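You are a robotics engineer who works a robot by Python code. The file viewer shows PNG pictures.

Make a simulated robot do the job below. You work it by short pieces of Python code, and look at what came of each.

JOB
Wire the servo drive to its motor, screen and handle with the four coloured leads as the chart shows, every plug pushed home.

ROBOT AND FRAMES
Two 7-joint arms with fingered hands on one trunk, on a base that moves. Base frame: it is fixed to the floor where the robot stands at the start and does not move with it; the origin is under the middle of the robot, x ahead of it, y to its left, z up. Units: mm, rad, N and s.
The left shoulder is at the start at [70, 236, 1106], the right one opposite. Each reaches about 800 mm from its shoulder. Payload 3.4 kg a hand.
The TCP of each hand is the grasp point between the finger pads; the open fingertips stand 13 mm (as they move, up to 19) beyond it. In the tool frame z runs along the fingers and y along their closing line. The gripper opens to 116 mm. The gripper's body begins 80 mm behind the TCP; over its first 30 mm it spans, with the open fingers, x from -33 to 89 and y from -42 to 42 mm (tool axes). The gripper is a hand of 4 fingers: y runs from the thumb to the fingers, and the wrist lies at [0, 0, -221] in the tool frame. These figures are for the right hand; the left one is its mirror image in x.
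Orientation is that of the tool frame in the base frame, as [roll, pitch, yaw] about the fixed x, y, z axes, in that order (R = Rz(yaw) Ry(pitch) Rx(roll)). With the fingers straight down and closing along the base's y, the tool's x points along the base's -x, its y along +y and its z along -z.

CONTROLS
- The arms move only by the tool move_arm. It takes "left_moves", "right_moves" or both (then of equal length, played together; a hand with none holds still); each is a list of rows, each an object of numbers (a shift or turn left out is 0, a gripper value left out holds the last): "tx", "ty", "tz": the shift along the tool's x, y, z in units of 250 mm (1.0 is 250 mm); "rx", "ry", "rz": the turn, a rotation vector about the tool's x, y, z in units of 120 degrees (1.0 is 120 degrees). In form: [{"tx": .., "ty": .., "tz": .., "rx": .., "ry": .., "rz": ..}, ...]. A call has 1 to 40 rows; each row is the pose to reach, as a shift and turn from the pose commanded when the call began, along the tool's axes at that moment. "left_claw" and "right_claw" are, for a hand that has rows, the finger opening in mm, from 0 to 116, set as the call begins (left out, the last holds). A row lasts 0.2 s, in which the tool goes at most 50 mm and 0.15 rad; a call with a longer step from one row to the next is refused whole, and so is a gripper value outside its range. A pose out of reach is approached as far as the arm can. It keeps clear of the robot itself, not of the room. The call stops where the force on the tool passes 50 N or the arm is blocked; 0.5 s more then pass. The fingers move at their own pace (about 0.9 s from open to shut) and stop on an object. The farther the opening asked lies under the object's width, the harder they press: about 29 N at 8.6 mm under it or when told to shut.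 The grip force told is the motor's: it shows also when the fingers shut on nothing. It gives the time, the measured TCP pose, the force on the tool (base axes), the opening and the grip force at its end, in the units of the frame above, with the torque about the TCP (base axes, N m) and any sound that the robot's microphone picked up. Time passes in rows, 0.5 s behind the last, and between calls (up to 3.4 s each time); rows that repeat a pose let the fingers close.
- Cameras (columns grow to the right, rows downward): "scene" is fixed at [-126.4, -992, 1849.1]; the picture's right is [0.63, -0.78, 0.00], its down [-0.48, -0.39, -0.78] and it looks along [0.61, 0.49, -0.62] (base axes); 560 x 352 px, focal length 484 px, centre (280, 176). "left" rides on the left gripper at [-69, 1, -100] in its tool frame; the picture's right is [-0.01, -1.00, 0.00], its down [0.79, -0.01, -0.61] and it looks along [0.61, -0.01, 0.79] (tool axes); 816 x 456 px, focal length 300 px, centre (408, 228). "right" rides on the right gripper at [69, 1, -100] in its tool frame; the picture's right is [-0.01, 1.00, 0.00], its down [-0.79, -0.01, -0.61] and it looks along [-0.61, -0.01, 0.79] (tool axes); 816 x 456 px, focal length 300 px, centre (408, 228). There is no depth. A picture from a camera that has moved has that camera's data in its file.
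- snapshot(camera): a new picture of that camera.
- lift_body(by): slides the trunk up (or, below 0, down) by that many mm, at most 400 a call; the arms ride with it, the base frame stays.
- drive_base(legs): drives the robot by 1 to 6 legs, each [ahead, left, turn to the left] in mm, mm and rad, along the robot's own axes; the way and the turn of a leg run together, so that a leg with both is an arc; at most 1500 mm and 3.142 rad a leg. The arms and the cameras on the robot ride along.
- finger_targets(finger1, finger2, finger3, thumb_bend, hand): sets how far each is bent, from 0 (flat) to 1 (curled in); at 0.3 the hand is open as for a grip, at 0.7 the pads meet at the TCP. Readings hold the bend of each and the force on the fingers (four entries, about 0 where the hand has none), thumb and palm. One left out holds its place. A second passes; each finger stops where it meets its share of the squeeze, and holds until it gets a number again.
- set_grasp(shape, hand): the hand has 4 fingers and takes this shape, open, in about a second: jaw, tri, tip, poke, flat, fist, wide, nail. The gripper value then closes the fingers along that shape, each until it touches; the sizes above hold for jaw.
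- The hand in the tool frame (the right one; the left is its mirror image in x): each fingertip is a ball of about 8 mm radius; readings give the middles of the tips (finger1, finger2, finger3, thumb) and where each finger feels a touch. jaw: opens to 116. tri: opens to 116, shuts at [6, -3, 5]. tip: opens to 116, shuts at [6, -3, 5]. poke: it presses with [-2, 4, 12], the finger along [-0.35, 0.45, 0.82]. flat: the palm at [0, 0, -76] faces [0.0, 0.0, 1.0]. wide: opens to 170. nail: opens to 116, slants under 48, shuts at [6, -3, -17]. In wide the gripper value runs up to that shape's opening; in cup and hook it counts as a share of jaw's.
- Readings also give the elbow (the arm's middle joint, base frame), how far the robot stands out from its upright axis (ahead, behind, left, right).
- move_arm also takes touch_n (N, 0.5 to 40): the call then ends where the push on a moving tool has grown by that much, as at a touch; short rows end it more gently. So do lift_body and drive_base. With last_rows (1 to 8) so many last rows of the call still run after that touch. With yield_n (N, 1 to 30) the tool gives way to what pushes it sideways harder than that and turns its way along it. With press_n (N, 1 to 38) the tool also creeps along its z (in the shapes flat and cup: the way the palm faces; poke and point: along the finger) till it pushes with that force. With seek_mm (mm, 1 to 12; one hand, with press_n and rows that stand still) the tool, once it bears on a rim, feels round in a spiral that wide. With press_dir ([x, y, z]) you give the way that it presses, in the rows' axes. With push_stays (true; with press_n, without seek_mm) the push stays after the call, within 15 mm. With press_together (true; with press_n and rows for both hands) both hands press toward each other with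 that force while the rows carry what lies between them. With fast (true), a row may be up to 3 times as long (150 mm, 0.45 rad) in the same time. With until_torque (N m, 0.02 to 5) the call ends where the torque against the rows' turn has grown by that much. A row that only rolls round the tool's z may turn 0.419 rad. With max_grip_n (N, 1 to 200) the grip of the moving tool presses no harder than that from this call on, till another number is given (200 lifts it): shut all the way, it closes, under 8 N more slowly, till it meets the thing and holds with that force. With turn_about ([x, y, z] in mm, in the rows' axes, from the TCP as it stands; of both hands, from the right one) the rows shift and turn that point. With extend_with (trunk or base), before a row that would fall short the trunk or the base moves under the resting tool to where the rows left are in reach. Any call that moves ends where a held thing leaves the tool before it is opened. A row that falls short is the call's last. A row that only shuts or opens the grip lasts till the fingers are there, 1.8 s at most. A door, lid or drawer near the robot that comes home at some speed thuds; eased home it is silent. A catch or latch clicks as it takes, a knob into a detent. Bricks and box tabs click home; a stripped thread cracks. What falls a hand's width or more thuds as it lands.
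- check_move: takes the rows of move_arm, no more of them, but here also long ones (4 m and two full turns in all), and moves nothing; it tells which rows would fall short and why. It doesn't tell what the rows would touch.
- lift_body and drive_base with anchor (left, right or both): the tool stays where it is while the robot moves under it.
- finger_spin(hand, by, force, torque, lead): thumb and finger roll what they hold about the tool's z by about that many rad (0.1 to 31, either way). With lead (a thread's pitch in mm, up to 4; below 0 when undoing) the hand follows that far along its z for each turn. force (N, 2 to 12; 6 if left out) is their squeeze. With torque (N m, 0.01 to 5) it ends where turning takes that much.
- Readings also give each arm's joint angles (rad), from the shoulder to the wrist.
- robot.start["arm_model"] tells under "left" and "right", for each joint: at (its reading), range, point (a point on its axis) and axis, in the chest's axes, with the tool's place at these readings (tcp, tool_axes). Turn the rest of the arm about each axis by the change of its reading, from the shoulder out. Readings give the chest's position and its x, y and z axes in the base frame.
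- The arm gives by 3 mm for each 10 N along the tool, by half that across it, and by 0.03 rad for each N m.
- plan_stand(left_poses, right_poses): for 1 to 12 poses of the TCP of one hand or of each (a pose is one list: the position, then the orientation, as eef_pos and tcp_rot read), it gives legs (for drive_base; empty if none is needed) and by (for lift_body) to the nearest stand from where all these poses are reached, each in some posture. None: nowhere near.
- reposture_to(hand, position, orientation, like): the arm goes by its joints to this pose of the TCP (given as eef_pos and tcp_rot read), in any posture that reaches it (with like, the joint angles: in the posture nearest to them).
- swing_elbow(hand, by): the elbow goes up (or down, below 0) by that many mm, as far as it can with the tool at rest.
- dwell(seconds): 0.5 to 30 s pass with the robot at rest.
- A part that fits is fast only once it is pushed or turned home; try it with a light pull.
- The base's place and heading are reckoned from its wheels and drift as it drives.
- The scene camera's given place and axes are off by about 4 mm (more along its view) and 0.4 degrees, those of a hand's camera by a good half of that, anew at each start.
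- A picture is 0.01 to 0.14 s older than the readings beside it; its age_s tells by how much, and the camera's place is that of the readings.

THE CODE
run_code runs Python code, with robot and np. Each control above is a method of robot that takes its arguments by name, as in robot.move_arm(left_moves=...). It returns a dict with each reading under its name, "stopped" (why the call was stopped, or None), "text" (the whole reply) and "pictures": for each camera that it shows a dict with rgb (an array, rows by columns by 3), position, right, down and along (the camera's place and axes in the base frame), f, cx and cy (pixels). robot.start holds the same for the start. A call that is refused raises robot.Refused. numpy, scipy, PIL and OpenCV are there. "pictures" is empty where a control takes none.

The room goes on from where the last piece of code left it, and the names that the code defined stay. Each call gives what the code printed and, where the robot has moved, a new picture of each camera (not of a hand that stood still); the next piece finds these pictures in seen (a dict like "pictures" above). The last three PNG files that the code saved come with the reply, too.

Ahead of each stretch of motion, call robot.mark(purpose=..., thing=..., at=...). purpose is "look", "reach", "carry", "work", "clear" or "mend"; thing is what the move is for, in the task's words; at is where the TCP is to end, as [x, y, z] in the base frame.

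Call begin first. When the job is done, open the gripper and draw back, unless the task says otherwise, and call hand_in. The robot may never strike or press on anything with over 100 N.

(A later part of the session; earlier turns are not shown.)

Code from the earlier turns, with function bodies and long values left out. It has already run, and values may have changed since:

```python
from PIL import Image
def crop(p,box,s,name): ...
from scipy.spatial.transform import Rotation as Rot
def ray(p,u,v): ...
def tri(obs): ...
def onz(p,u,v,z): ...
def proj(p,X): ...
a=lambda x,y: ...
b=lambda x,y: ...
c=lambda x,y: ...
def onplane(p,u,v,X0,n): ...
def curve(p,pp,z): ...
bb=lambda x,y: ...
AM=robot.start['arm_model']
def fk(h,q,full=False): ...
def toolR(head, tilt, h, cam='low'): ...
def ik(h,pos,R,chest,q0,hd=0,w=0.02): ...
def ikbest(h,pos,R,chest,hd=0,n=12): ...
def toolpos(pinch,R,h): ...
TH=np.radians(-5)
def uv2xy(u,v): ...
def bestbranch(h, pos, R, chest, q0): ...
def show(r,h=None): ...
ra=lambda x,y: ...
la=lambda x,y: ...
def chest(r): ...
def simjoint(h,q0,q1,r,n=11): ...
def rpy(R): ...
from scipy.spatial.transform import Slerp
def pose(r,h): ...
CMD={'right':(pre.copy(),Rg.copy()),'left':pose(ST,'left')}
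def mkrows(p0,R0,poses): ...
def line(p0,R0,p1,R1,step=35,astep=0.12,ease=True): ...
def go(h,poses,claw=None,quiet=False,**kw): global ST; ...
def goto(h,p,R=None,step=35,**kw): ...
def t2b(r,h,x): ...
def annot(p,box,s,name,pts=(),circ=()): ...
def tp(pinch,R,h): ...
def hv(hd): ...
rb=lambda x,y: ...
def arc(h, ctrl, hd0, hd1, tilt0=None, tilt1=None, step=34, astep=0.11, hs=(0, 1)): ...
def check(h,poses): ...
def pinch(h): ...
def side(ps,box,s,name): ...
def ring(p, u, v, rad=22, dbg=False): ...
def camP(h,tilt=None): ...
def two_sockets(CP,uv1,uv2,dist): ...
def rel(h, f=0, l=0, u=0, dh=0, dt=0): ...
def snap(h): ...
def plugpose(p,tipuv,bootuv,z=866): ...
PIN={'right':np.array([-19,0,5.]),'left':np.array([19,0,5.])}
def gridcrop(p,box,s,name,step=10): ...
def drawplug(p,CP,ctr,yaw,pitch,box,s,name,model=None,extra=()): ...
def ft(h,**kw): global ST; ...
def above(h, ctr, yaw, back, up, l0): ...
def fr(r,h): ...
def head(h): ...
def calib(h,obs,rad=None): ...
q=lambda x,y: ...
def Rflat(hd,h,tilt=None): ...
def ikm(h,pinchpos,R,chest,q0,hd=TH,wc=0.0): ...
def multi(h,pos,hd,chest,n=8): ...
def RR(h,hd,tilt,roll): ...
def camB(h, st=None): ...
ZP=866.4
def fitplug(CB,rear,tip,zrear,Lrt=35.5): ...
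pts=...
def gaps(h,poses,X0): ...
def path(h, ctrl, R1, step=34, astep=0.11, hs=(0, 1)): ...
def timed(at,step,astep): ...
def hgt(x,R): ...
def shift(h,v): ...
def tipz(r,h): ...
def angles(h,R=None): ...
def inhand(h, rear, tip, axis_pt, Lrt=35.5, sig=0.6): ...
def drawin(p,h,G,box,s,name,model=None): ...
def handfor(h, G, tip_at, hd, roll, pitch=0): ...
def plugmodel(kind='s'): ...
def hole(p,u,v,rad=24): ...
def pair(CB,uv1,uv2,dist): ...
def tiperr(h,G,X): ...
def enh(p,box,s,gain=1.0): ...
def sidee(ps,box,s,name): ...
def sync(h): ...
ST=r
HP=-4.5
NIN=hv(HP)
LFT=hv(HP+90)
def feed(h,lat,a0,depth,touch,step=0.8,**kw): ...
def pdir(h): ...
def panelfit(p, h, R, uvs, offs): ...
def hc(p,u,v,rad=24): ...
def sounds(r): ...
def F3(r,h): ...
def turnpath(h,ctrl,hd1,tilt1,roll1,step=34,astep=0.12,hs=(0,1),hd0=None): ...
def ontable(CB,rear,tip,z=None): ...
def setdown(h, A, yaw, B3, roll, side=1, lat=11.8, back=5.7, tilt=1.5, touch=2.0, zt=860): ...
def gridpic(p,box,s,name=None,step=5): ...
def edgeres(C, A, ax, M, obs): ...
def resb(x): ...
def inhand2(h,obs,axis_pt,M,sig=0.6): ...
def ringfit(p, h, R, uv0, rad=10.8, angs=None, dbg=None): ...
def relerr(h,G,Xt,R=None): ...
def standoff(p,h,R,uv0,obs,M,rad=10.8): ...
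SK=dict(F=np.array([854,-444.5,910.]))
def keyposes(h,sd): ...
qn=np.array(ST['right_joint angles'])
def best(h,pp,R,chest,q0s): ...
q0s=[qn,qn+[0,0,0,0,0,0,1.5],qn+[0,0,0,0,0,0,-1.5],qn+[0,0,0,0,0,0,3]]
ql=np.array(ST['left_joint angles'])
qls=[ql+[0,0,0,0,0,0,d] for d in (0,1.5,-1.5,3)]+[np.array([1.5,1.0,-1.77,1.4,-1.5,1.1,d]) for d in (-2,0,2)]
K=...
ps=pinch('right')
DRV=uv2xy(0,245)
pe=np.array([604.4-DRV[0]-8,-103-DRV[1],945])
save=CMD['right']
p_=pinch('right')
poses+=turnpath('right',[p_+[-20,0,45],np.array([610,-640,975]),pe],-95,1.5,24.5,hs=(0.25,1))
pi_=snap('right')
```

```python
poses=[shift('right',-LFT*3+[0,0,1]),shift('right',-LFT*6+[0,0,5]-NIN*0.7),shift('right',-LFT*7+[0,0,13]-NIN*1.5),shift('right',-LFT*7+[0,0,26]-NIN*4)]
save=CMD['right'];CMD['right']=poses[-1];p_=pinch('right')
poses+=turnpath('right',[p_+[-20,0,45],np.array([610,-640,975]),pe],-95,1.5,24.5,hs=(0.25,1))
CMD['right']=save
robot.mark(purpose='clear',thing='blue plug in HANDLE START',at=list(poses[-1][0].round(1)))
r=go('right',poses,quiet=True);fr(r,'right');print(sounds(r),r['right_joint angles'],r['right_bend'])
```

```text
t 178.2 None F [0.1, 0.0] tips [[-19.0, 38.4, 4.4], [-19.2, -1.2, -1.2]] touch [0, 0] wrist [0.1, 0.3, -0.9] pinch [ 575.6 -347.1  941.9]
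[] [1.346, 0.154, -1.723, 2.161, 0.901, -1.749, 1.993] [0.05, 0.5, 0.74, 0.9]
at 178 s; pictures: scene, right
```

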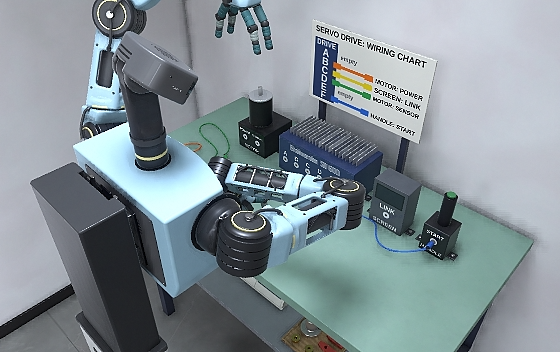

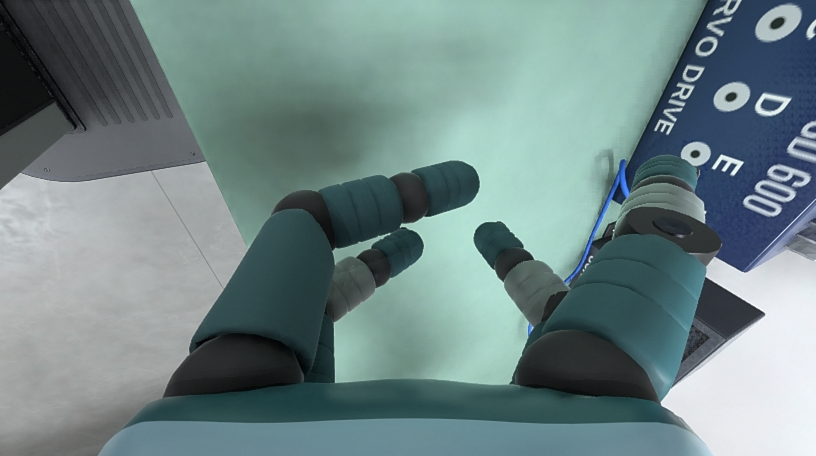

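```python
robot.mark(purpose='reach',thing='yellow lead, first plug',at=[600,-85,940])
r=ft('right',finger3=0.785)
r=robot.drive_base(legs=[[0,245,0]]);ST=r;sync('right')
print(r['stopped'],r['robot x, y, heading'],r['right_eef_pos'],angles('right'),r['right_fingertips'],r['right_bend'],sounds(r))
pa=snap('right');pl=snap('left');Image.fromarray(pl['rgb']).save('l.png')
```

```text
t 179.0 bend [0.05, 0.5, 0.78, 0.9] F [0.0, 0.0] tips [[-19.0, 38.4, 4.4], [-19.4, 4.1, -4.9]] touch [0, 0] wrist [-0.2, 0.5, -0.3] None
None [273.2, -78.2, -0.098] [593.2, -80.1, 939.9] (np.float64(-94.77530632324941), np.float64(1.5754878037815052), np.float64(24.605643904768566)) [[18.9, 87.1, -7.5], [-19.0, 38.4, 4.4], [-19.4, 4.1, -4.9], [19.1, 16.2, -12.4]] [0.05, 0.5, 0.78, 0.9] []
at 181 s; pictures: scene, right, left, l.png
```

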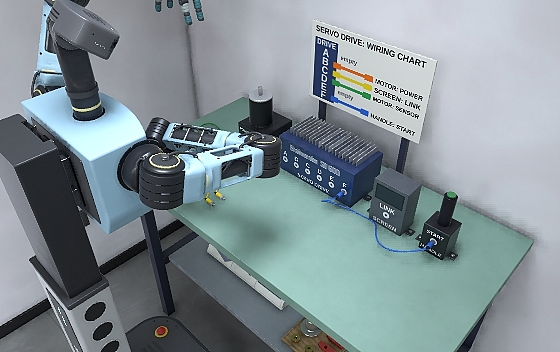

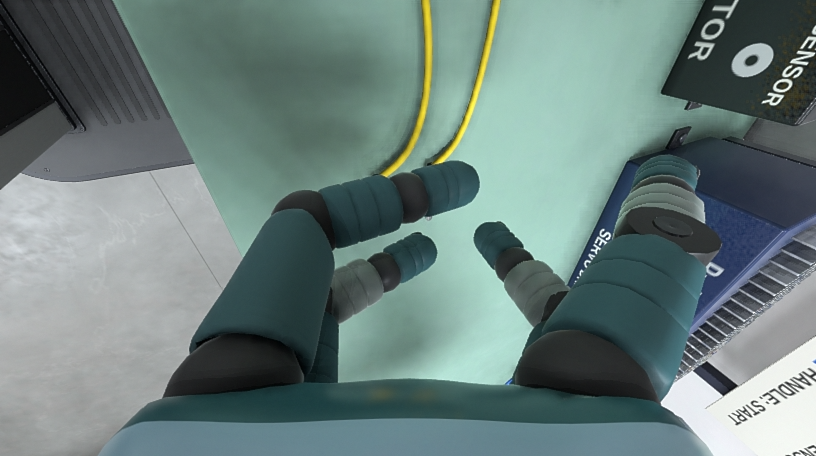

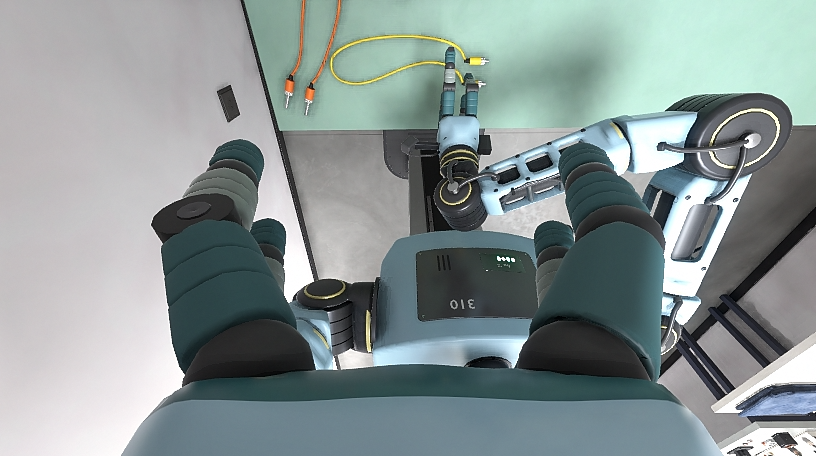

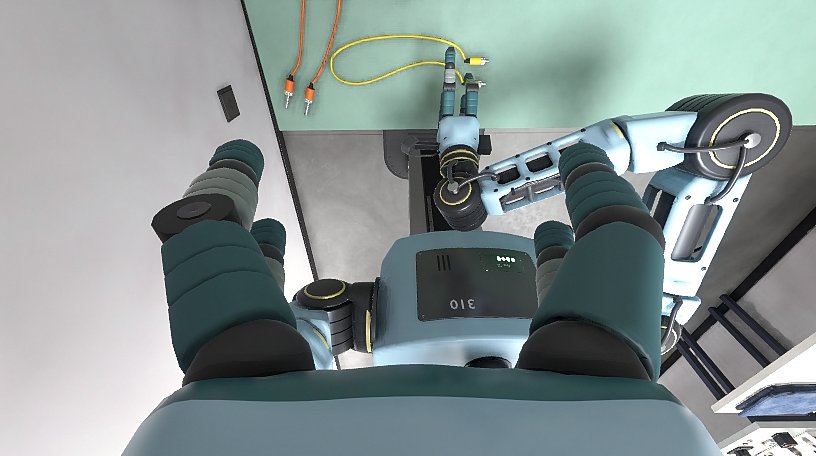

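```python
gridpic(pl,(435,40,505,105),12,'a.png');gridpic(pa,(350,140,480,240),7,'b.png');gridpic(pl,(270,60,330,125),12,'c.png')
```

```text
at 181 s; pictures: a.png, b.png, c.png
```

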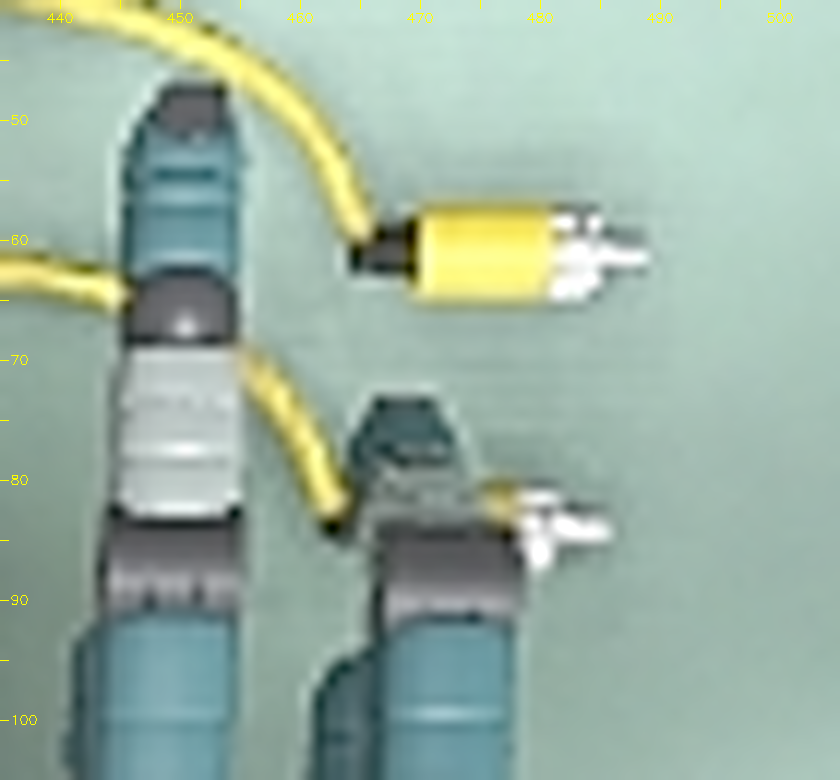

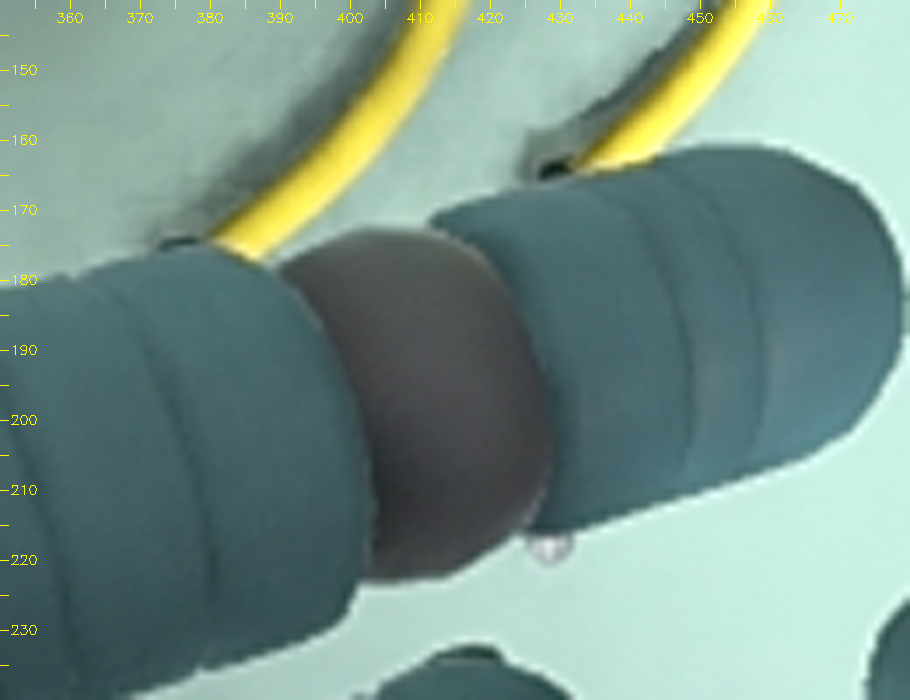

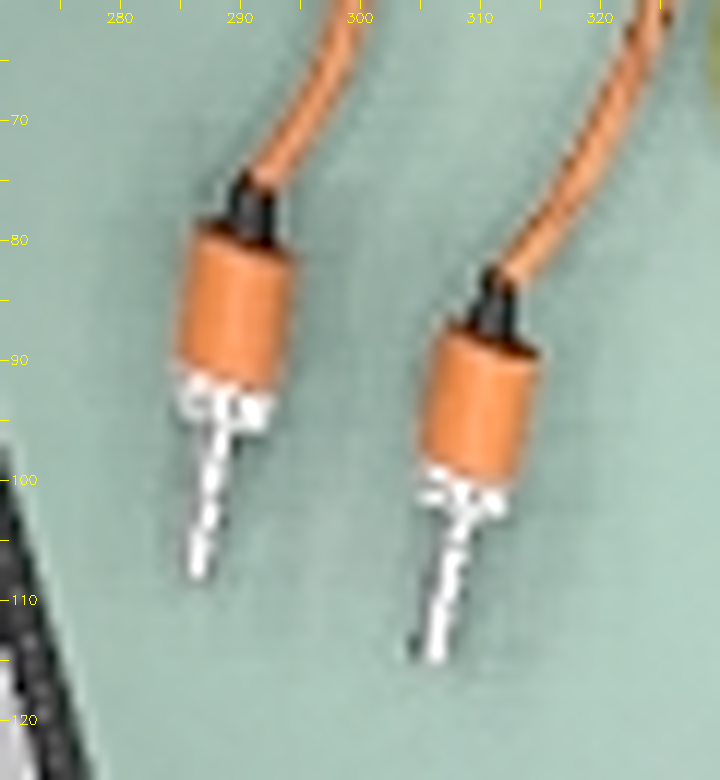

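```python
CB=camB('right',ST)
b1=onz(CB,377.5,177.3,ZP);b2=onz(CB,430,166.2,ZP);t2=onz(CB,428.5,217.3,ZP);print(b1,b2,t2,np.linalg.norm(t2-b2),np.degrees(np.arctan2(*(t2-b2)[[1,0]])))
for nm,a,b in (('Y1 boot',(461.7,83.7),(485,84)),('Y2 boot',(464.3,61.2),(488,61.4)),('O1',(290.3,79.5),(286.3,107.5)),('O2',(311.2,88.3),(306.2,114.5))):
    A=onz(pl,*a,ZP+1);T=onz(pl,*b,ZP+1);print(nm,A.round(1),T.round(1),np.linalg.norm(T-A).round(1),np.degrees(np.arctan2(*(T-A)[[1,0]])).round(1))
print(pinch('right'))
```

```text
[ 602.68997275 -104.7340908   866.4       ] [ 640.773487   -108.58096384  866.4       ] [ 637.61318592 -152.50137273  866.4       ] 44.03396211504119 -94.11563513571933
Y1 boot [ 601.  -102.4  867.4] [ 596.4 -147.9  867.4] 45.7 -95.7
Y2 boot [ 639.7 -106.5  867.4] [ 635.5 -150.9  867.4] 44.6 -95.5
O1 [637.8 229.2 867.4] [587.5 254.4 867.4] 56.2 153.4
O2 [618.7 193.3 867.4] [570.2 218.  867.4] 54.4 153.1
[ 600.35305162 -100.11263905  942.31208014]
at 181 s; pictures: none, as the robot has not moved
```

```python
def hover(h,A,yaw,B3,side=1,roll=24.5,lat=11.8+8,up=15,back=5.7):
    R1=RR(h,yaw,1.5,roll*side);tgt=np.array(A,float)-hv(yaw)*back-hv(yaw+90)*lat*side;tgt[2]=868+up
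    return tgt-R1@np.array(B3),R1
B3=np.array([-19.2,4.3,-4.0])
A=np.array([602.0,-114.0,ZP]);p1,R1=hover('right',A,-94.5,B3)
robot.mark(purpose='reach',thing='yellow lead, first plug',at=list(p1.round(1)))
r=goto('right',p1,R1,step=22,quiet=True);fr(r,'right');print(sounds(r),tipz(r,'right'))
pa=snap('right');gridpic(pa,(390,195,500,315),8,'a.png')
```

```text
t 183.0 None F [0.1, 0.1] tips [[-19.0, 38.4, 4.4], [-19.4, 4.1, -4.9]] touch [0, 0] wrist [0.0, 0.1, 0.6] pinch [ 589.5 -107.4  877.9]
[] [np.float64(27.9), np.float64(22.1)]
at 183 s; pictures: scene, right, a.png
```

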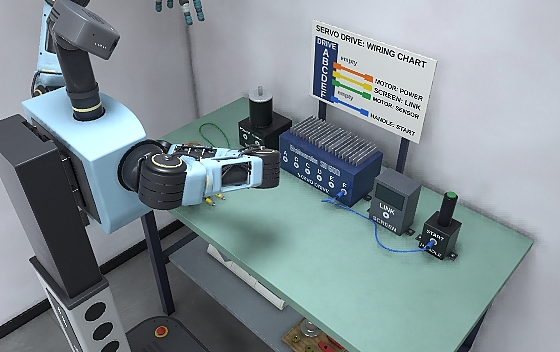

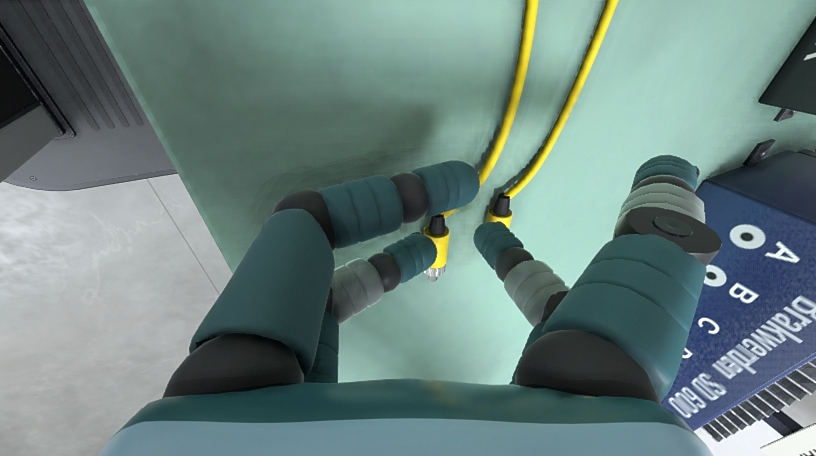

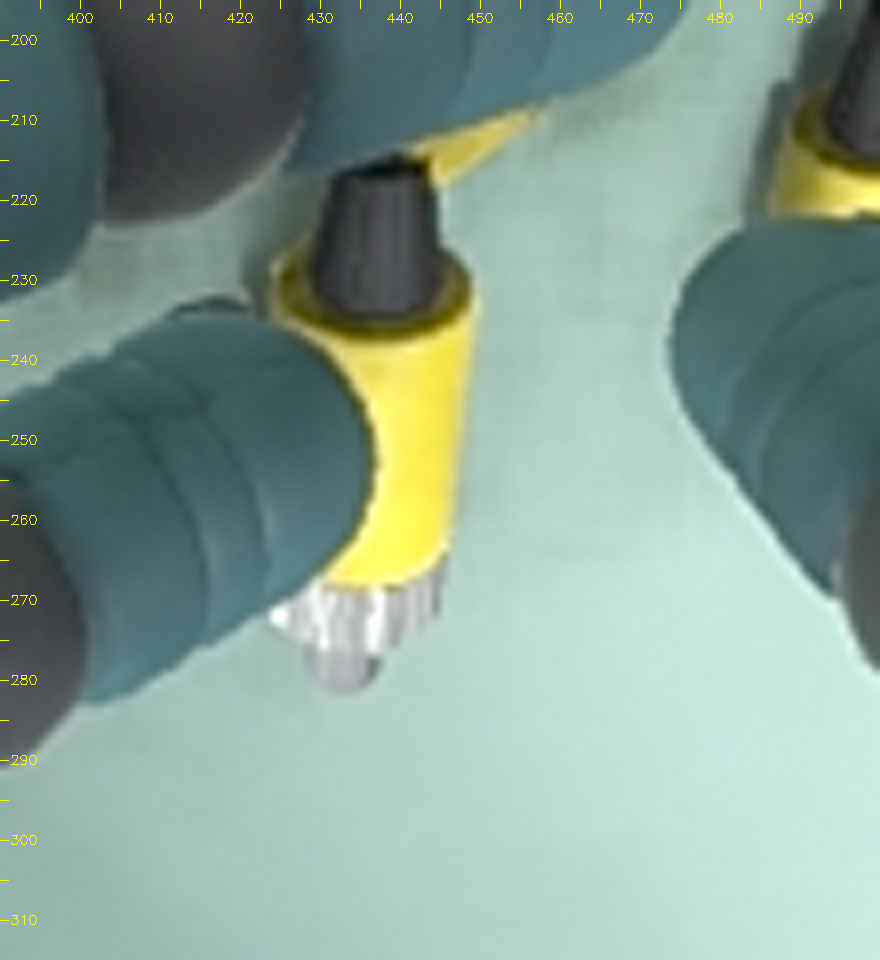

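```python
A1,y1=ontable(camB('right'),(436.8,229.5),(433.2,277.0));A2,y2=ontable(camB('right',ST),(436.8,229.5),(433.2,277.0))
print(CMD['right'][0],ST['right_eef_pos'])
A=(A1+A2)/2;yw=(y1+y2)/2
r=setdown('right',A,yw,B3,24.5)
pa=snap('right');gridpic(pa,(390,195,500,315),8,'a.png')
```

```text
rear [ 600.6 -113.   866.4] yaw -95.0 len 35.4
rear [ 599.8 -111.2  866.4] yaw -95.0 len 34.8
[582.16603939 -87.57366898 877.12087708] [582.2, -87.4, 875.5]
t 185.9 stopped in row 12 (right hand): the force on the tool changed by as much as was asked; the commanded pose now lies on the row's line, as far along as the tool got F [0.0, 4.2] tips [[-19.0, 38.4, 4.4], [-18.9, 5.7, -4.1]] touch [None, [-18.5, 2.6, 2.1]] wrist [0.9, 0.3, 4.6] pinch [ 595.7 -106.6  863.4]
[0.0, 0.0, 4.2, 0.0, 0.0, 0.0] [np.float64(13.5), np.float64(7.6)]
at 186 s; pictures: scene, right, a.png
```

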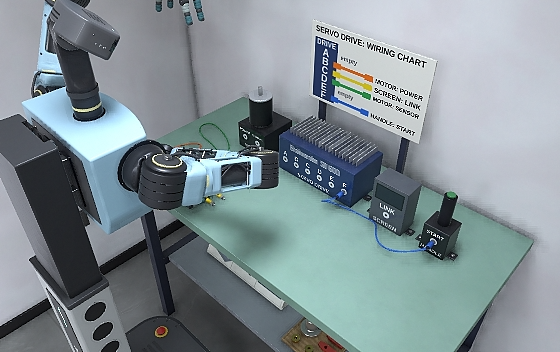

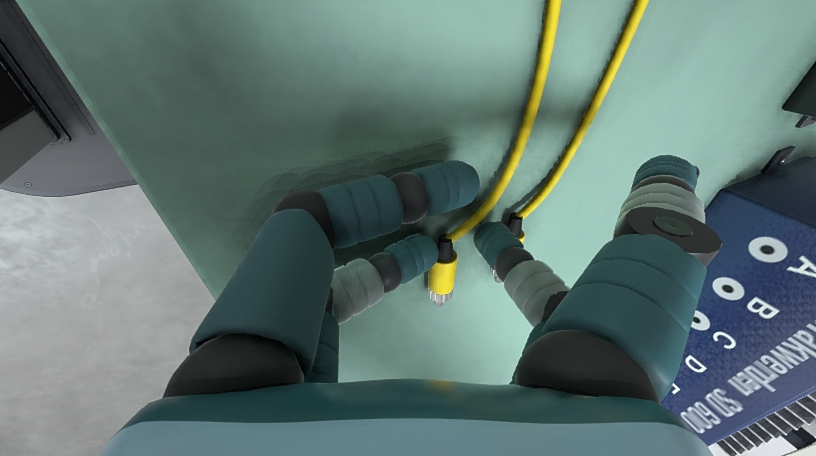

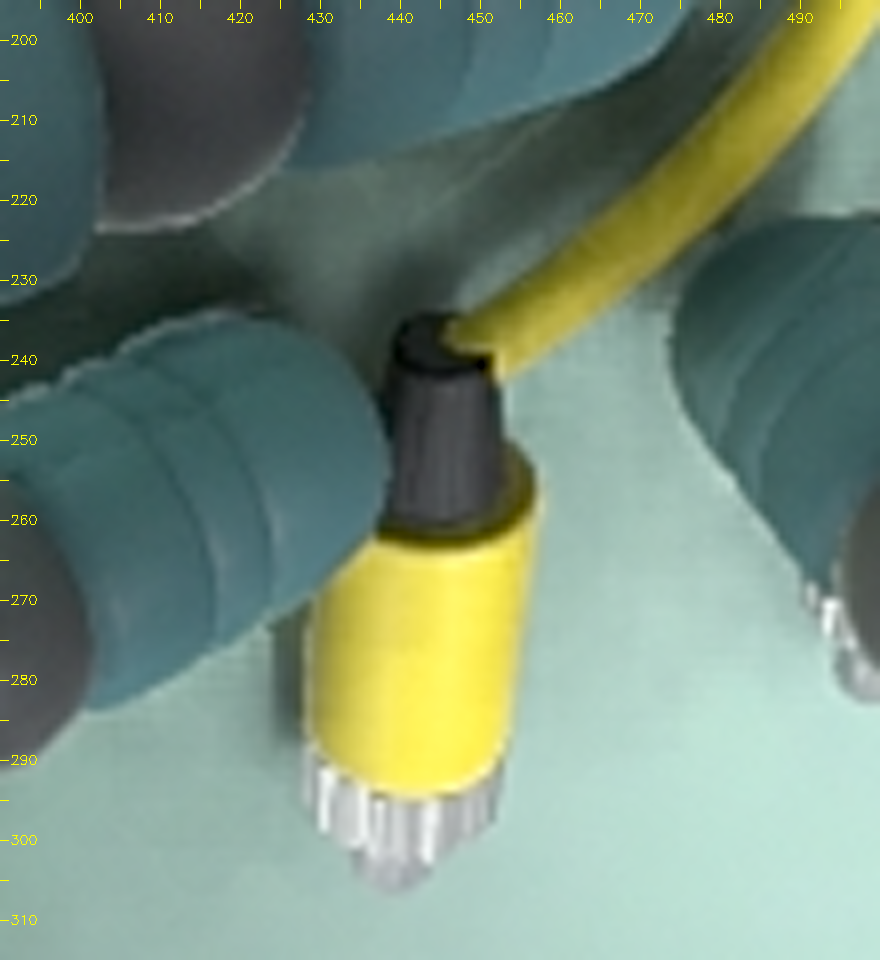

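```python
r=ft('right',finger2=0.78)
pb=snap('right');Image.fromarray(np.hstack([gridpic(pa,(400,215,480,315),8),gridpic(pb,(400,215,480,315),8)])).save('a.png')
```

```text
t 187.4 bend [0.05, 0.6, 0.78, 0.9] F [4.6, 13.7] tips [[-19.1, 22.9, 4.3], [-19.1, 6.3, -3.9]] touch [[-21.2, 18.2, 2.5], [-17.9, 8.0, 0.7]] wrist [-2.3, -0.7, 6.0] None
at 187 s; pictures: scene, a.png
```

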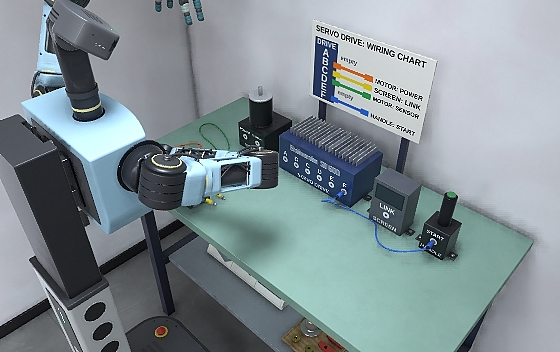

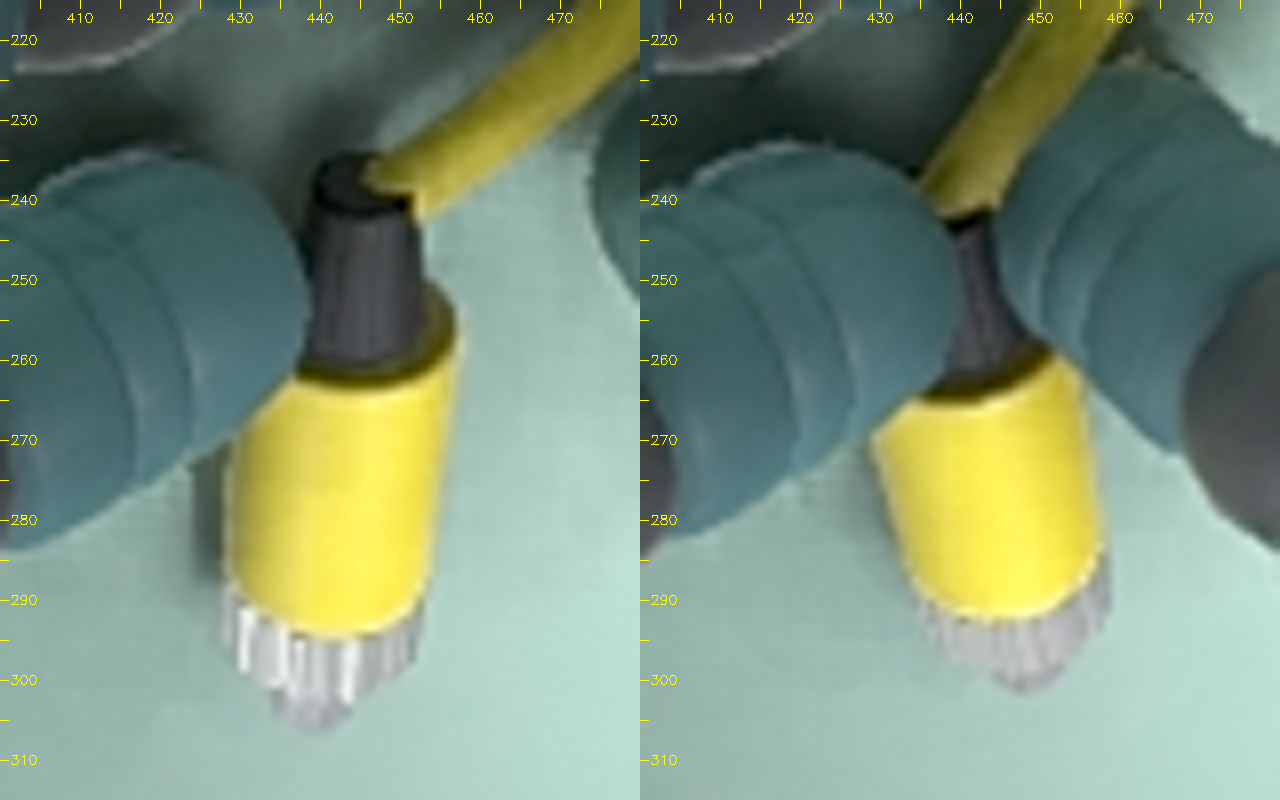

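```python
robot.mark(purpose='carry',thing='yellow lead, first plug',at=[790,-295,910])
r=go('right',[shift('right',[0,0,d]) for d in (2,5,9,14,19)],quiet=True);fr(r,'right');print(sounds(r))
pc=snap('right');Image.fromarray(np.hstack([gridpic(pb,(400,215,480,315),8),gridpic(pc,(400,215,480,315),8)])).save('a.png')
```

```text
t 188.9 None F [0.0, 0.0] tips [[-19.1, 13.4, 1.9], [-19.0, 3.4, -0.4]] touch [0, 0] wrist [0.3, 1.0, -0.3] pinch [ 596.7 -106.5  881.9]
[]
at 189 s; pictures: scene, right, a.png
```

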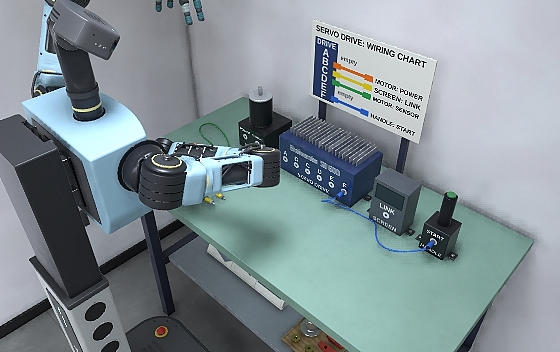

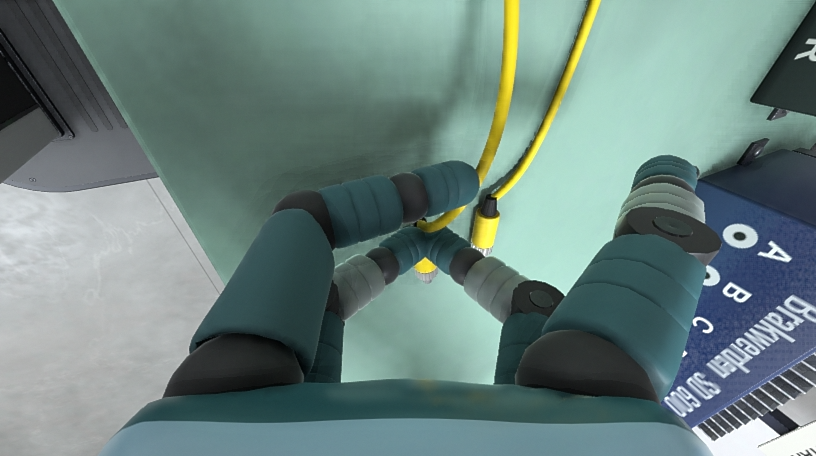

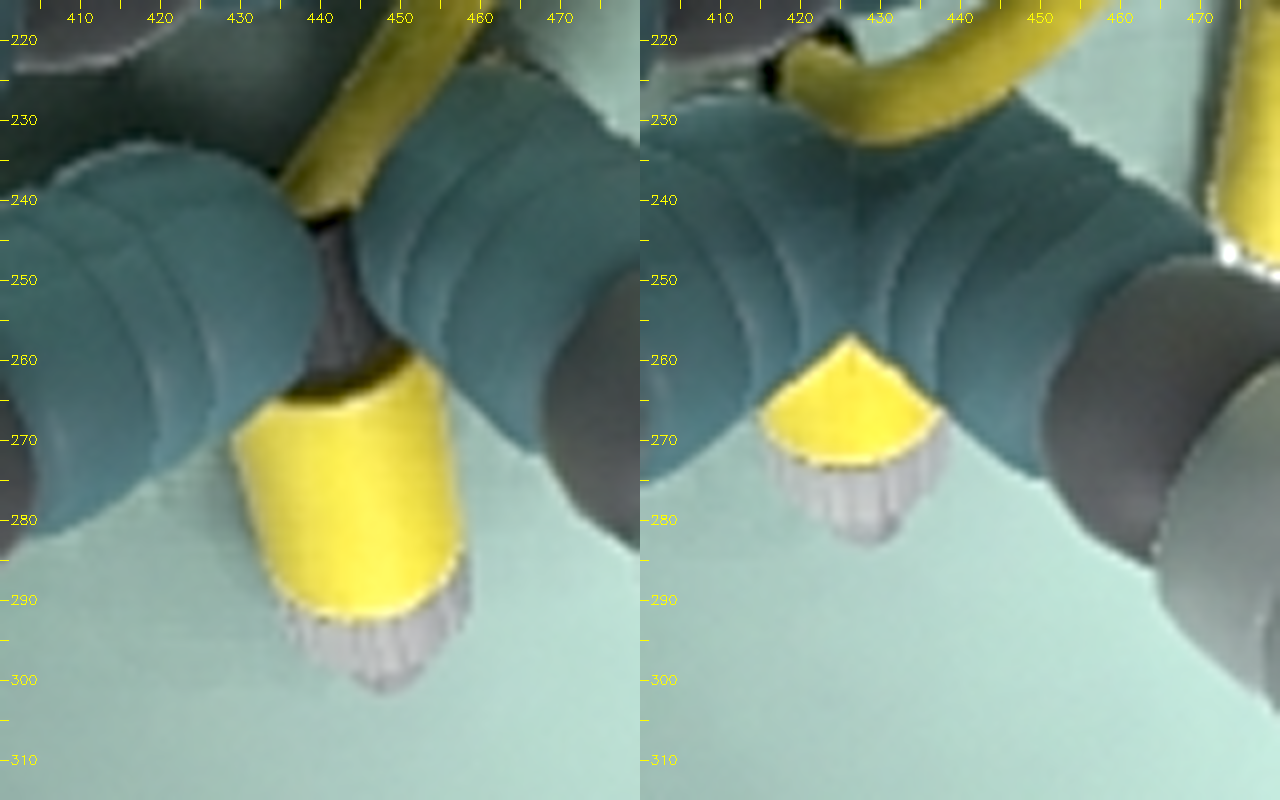

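```python
pl=snap('left');gridpic(pl,(380,20,520,130),8,'a.png');gridpic(pc,(380,140,540,300),6,'b.png')
ps_=snap('scene');gridpic(ps_,(170,150,260,220),12,'c.png')
CB=camB('right',ST);print(onz(CB,421,223,ZP),onz(CB,428.3,278.5,ZP),r['right_fingertips'],r['right_bend'])
```

```text
[ 600.46599062 -106.31306403  866.4       ] [ 602.42282668 -149.91139368  866.4       ] [[18.9, 87.1, -7.5], [-19.1, 13.4, 1.9], [-19.0, 3.4, -0.4], [19.1, 16.2, -12.4]] [0.05, 0.67, 0.76, 0.9]
at 189 s; pictures: a.png, b.png, c.png
```

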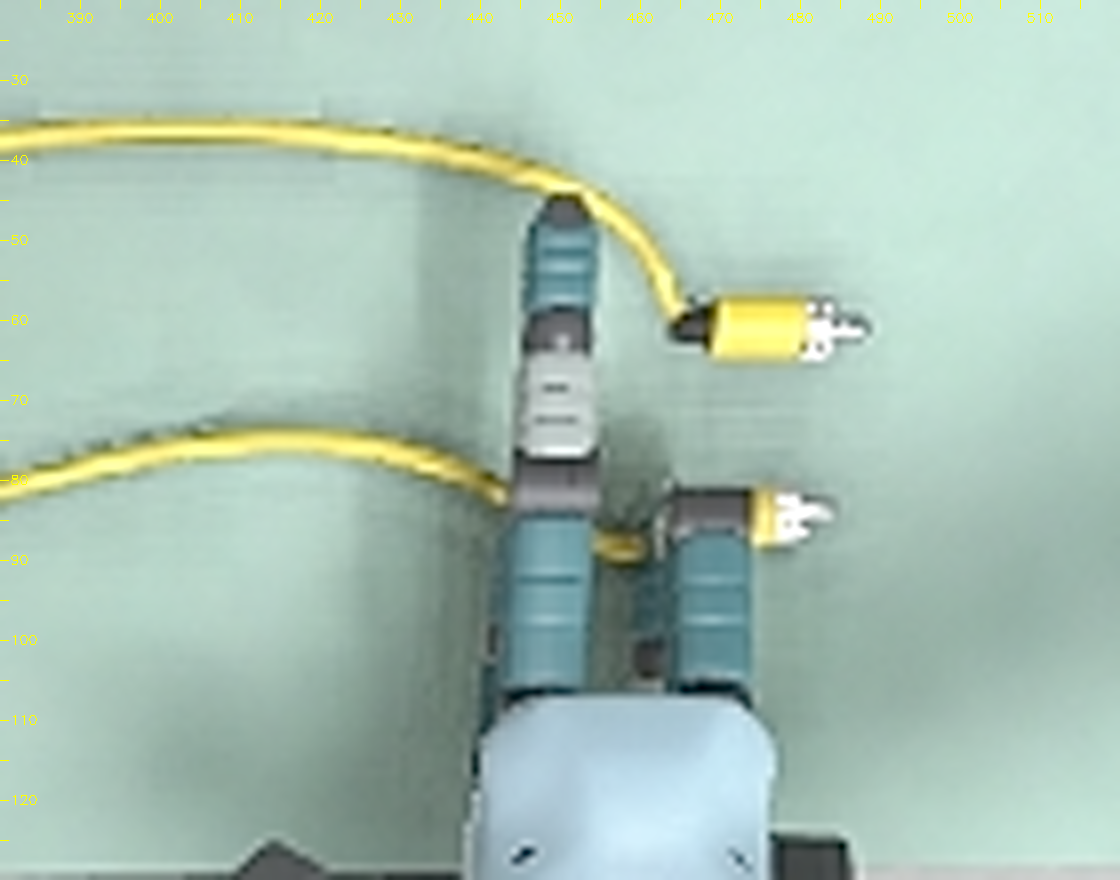

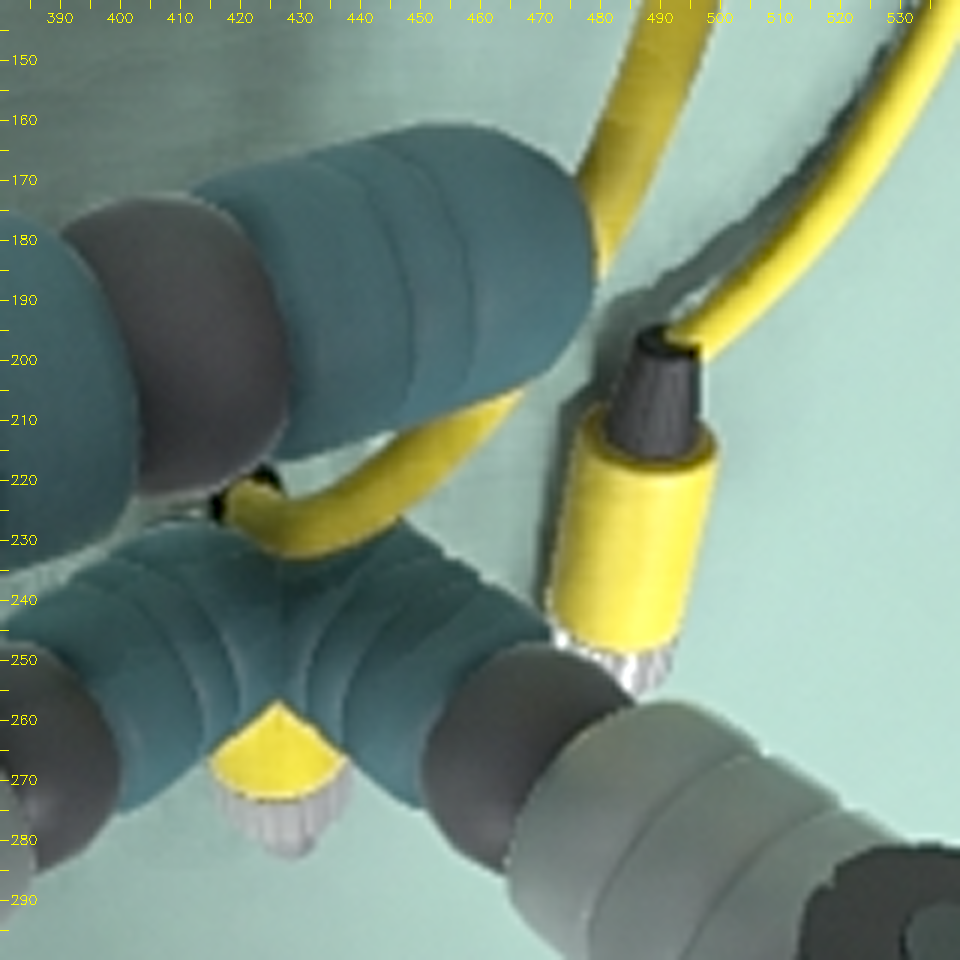

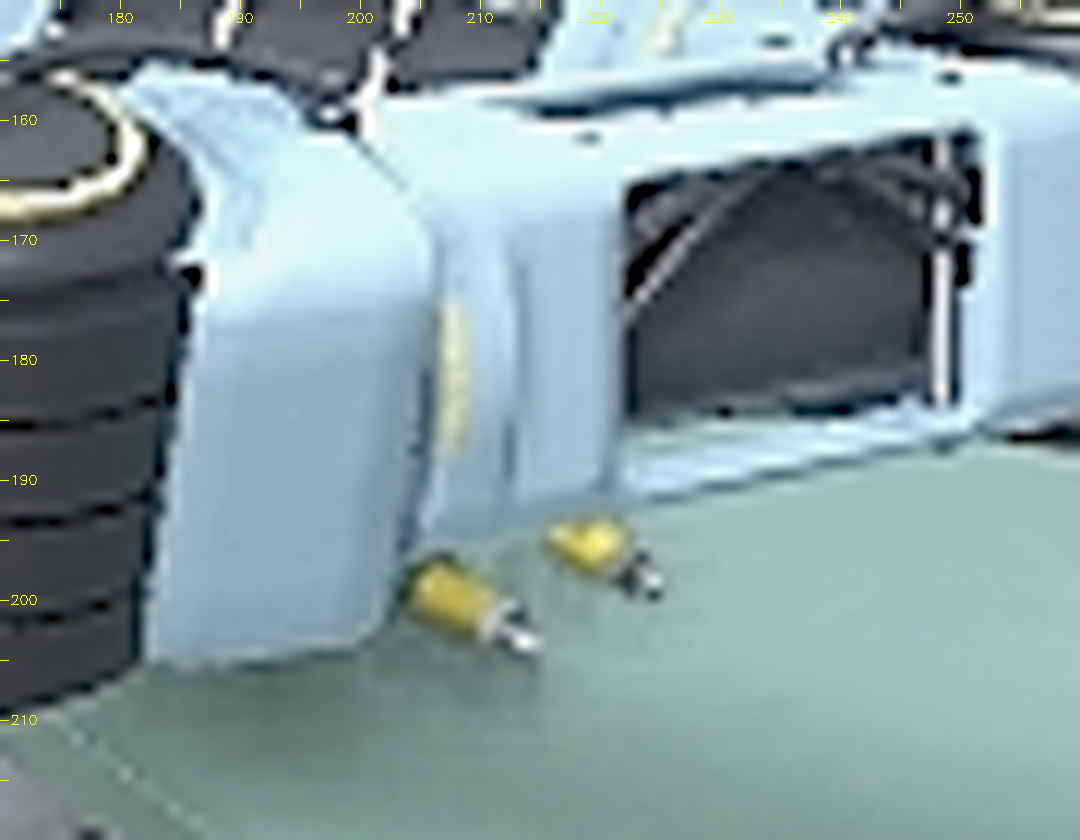

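```python
robot.mark(purpose='mend',thing='yellow lead, first plug',at=[589,-88,862])
r=ft('right',finger2=0.5,finger3=0.785)
pd=snap('right');gridpic(pd,(380,140,540,300),6,'b.png');print(r['right_fingertips'])
```

```text
t 190.0 bend [0.05, 0.51, 0.78, 0.9] F [0.0, 0.1] tips [[-19.0, 35.8, 4.3], [-19.4, 4.4, -3.7]] touch [0, 0] wrist [-0.1, 0.3, 0.2] None
[[18.9, 87.1, -7.5], [-19.0, 35.8, 4.3], [-19.4, 4.4, -3.7], [19.1, 16.2, -12.4]]
at 190 s; pictures: scene, b.png
```

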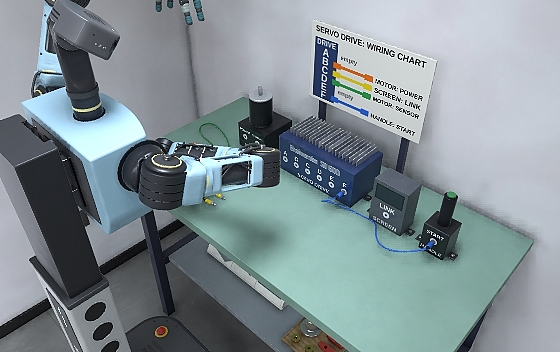

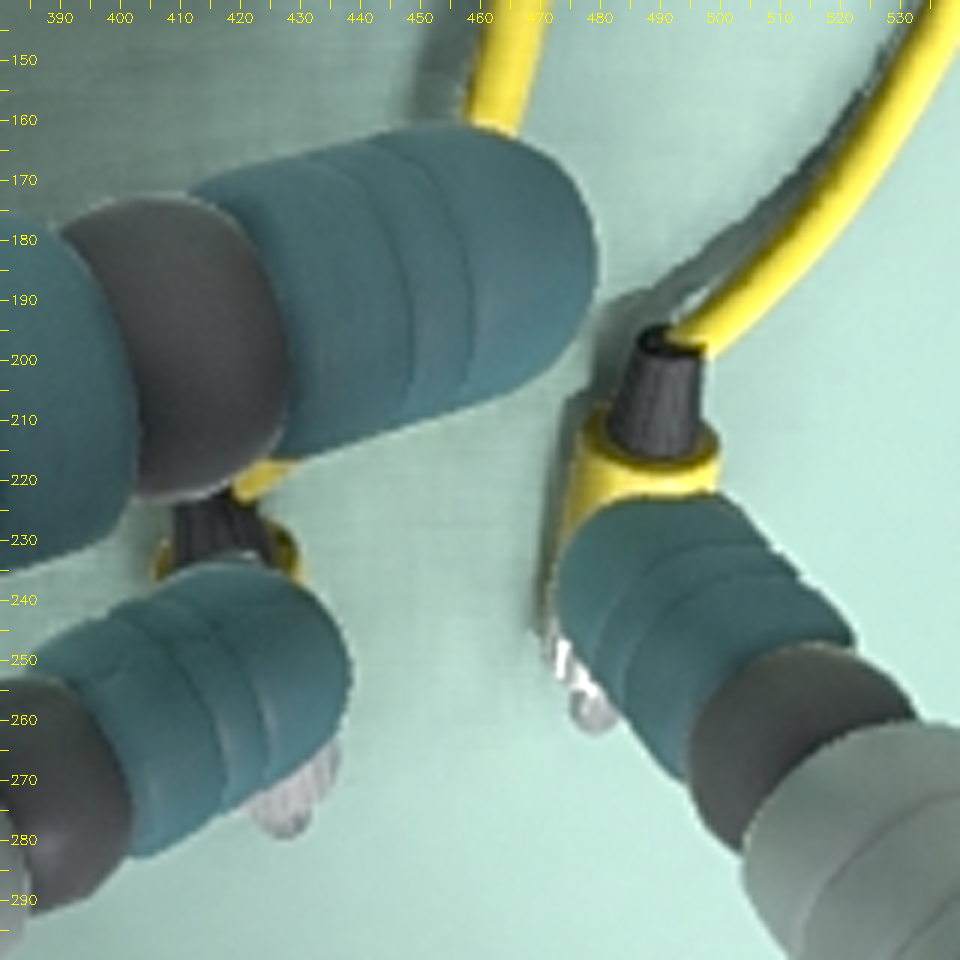

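```python
def setdown(h,A,yaw,B3,roll,side=1,lat=12.5,back=4.0,tilt=1.5,touch=1.8,zt=860,dyaw=3.0):
    # side=+1: the curled finger is on the plug's right
    R1=RR(h,yaw+dyaw*side,tilt,roll*side);out=-hv(yaw+90)*side;tgt=np.array(A,float)-hv(yaw)*back+out*lat;tgt[2]=zt+8
    p,R0=CMD[h];b=p+R0@B3;mid=tgt+[0,0,3]+out*0.8;c=mid+out*2.5;c[2]=max(mid[2]+3,b[2]-3)
    sl=Slerp([0,1],Rot.from_matrix([R0,R1]));n=max(3,int(np.ceil((np.linalg.norm(c-b)+np.linalg.norm(mid-c))/5.5)),int(np.ceil(np.linalg.norm(Rot.from_matrix(R0.T@R1).as_rotvec())/0.04)));poses=[]
    for i in range(1,n+1):
        s=i/n;R=sl(min(1,s*1.2)).as_matrix();poses.append(((1-s)**2*b+2*s*(1-s)*c+s*s*mid-R@B3,R))
    poses+=[(tgt+[0,0,d]-R1@B3,R1) for d in (1.8,1.0,0.4,-0.1,-0.6,-1.1,-1.6,-2.1,-2.7,-3.3,-4.0)]
    r=go(h,poses,touch_n=touch,quiet=True);fr(r,h);print(r[h+'_finger forces'],tipz(r,h));return r
A1,y1=ontable(camB('right'),(417.7,234.5),(427.3,275.3));A2,y2=ontable(camB('right',ST),(417.7,234.5),(427.3,275.3))
print(CMD['right'][0],ST['right_eef_pos'])
gridpic(pd,(395,210,455,290),12,'a.png')
```

```text
rear [ 597.4 -113.6  866.4] yaw -83.6 len 34.3
rear [ 598.  -113.1  866.4] yaw -83.7 len 34.0
[588.6 -86.6 880. ] [589.5, -86.7, 879.4]
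at 190 s; pictures: a.png
```

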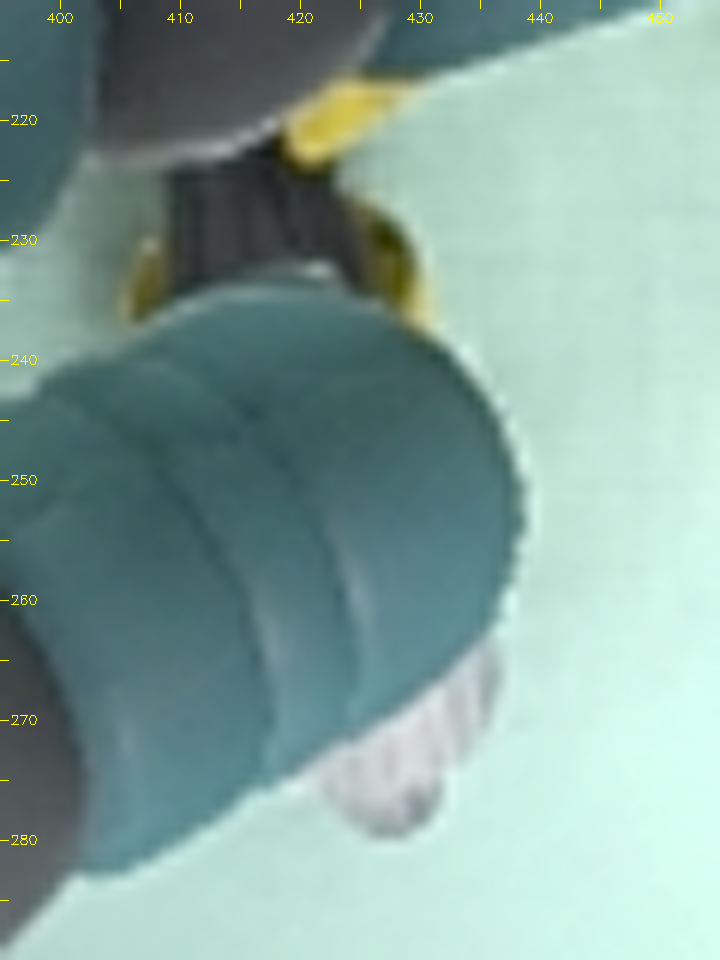

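```python
A=np.array([597.5,-112.9,ZP]);yw=-83.7
r=setdown('right',A,yw,B3,24.5)
pa=snap('right');gridpic(pa,(390,195,500,315),8,'a.png')
```

```text
t 195.1 stopped in row 8 (right hand): the force on the tool changed by as much as was asked; the commanded pose now lies on the row's line, as far along as the tool got F [0.0, 0.0] tips [[-18.8, 37.3, 4.9], [-19.0, -2.2, -2.0]] touch [0, 0] wrist [0.0, 0.4, 0.1] pinch [ 589.3 -109.9  870.2]
[0.0, 0.0, 0.0, 0.0, 0.0, 0.0] [np.float64(19.2), np.float64(9.2)]
at 195 s; pictures: scene, right, a.png
```

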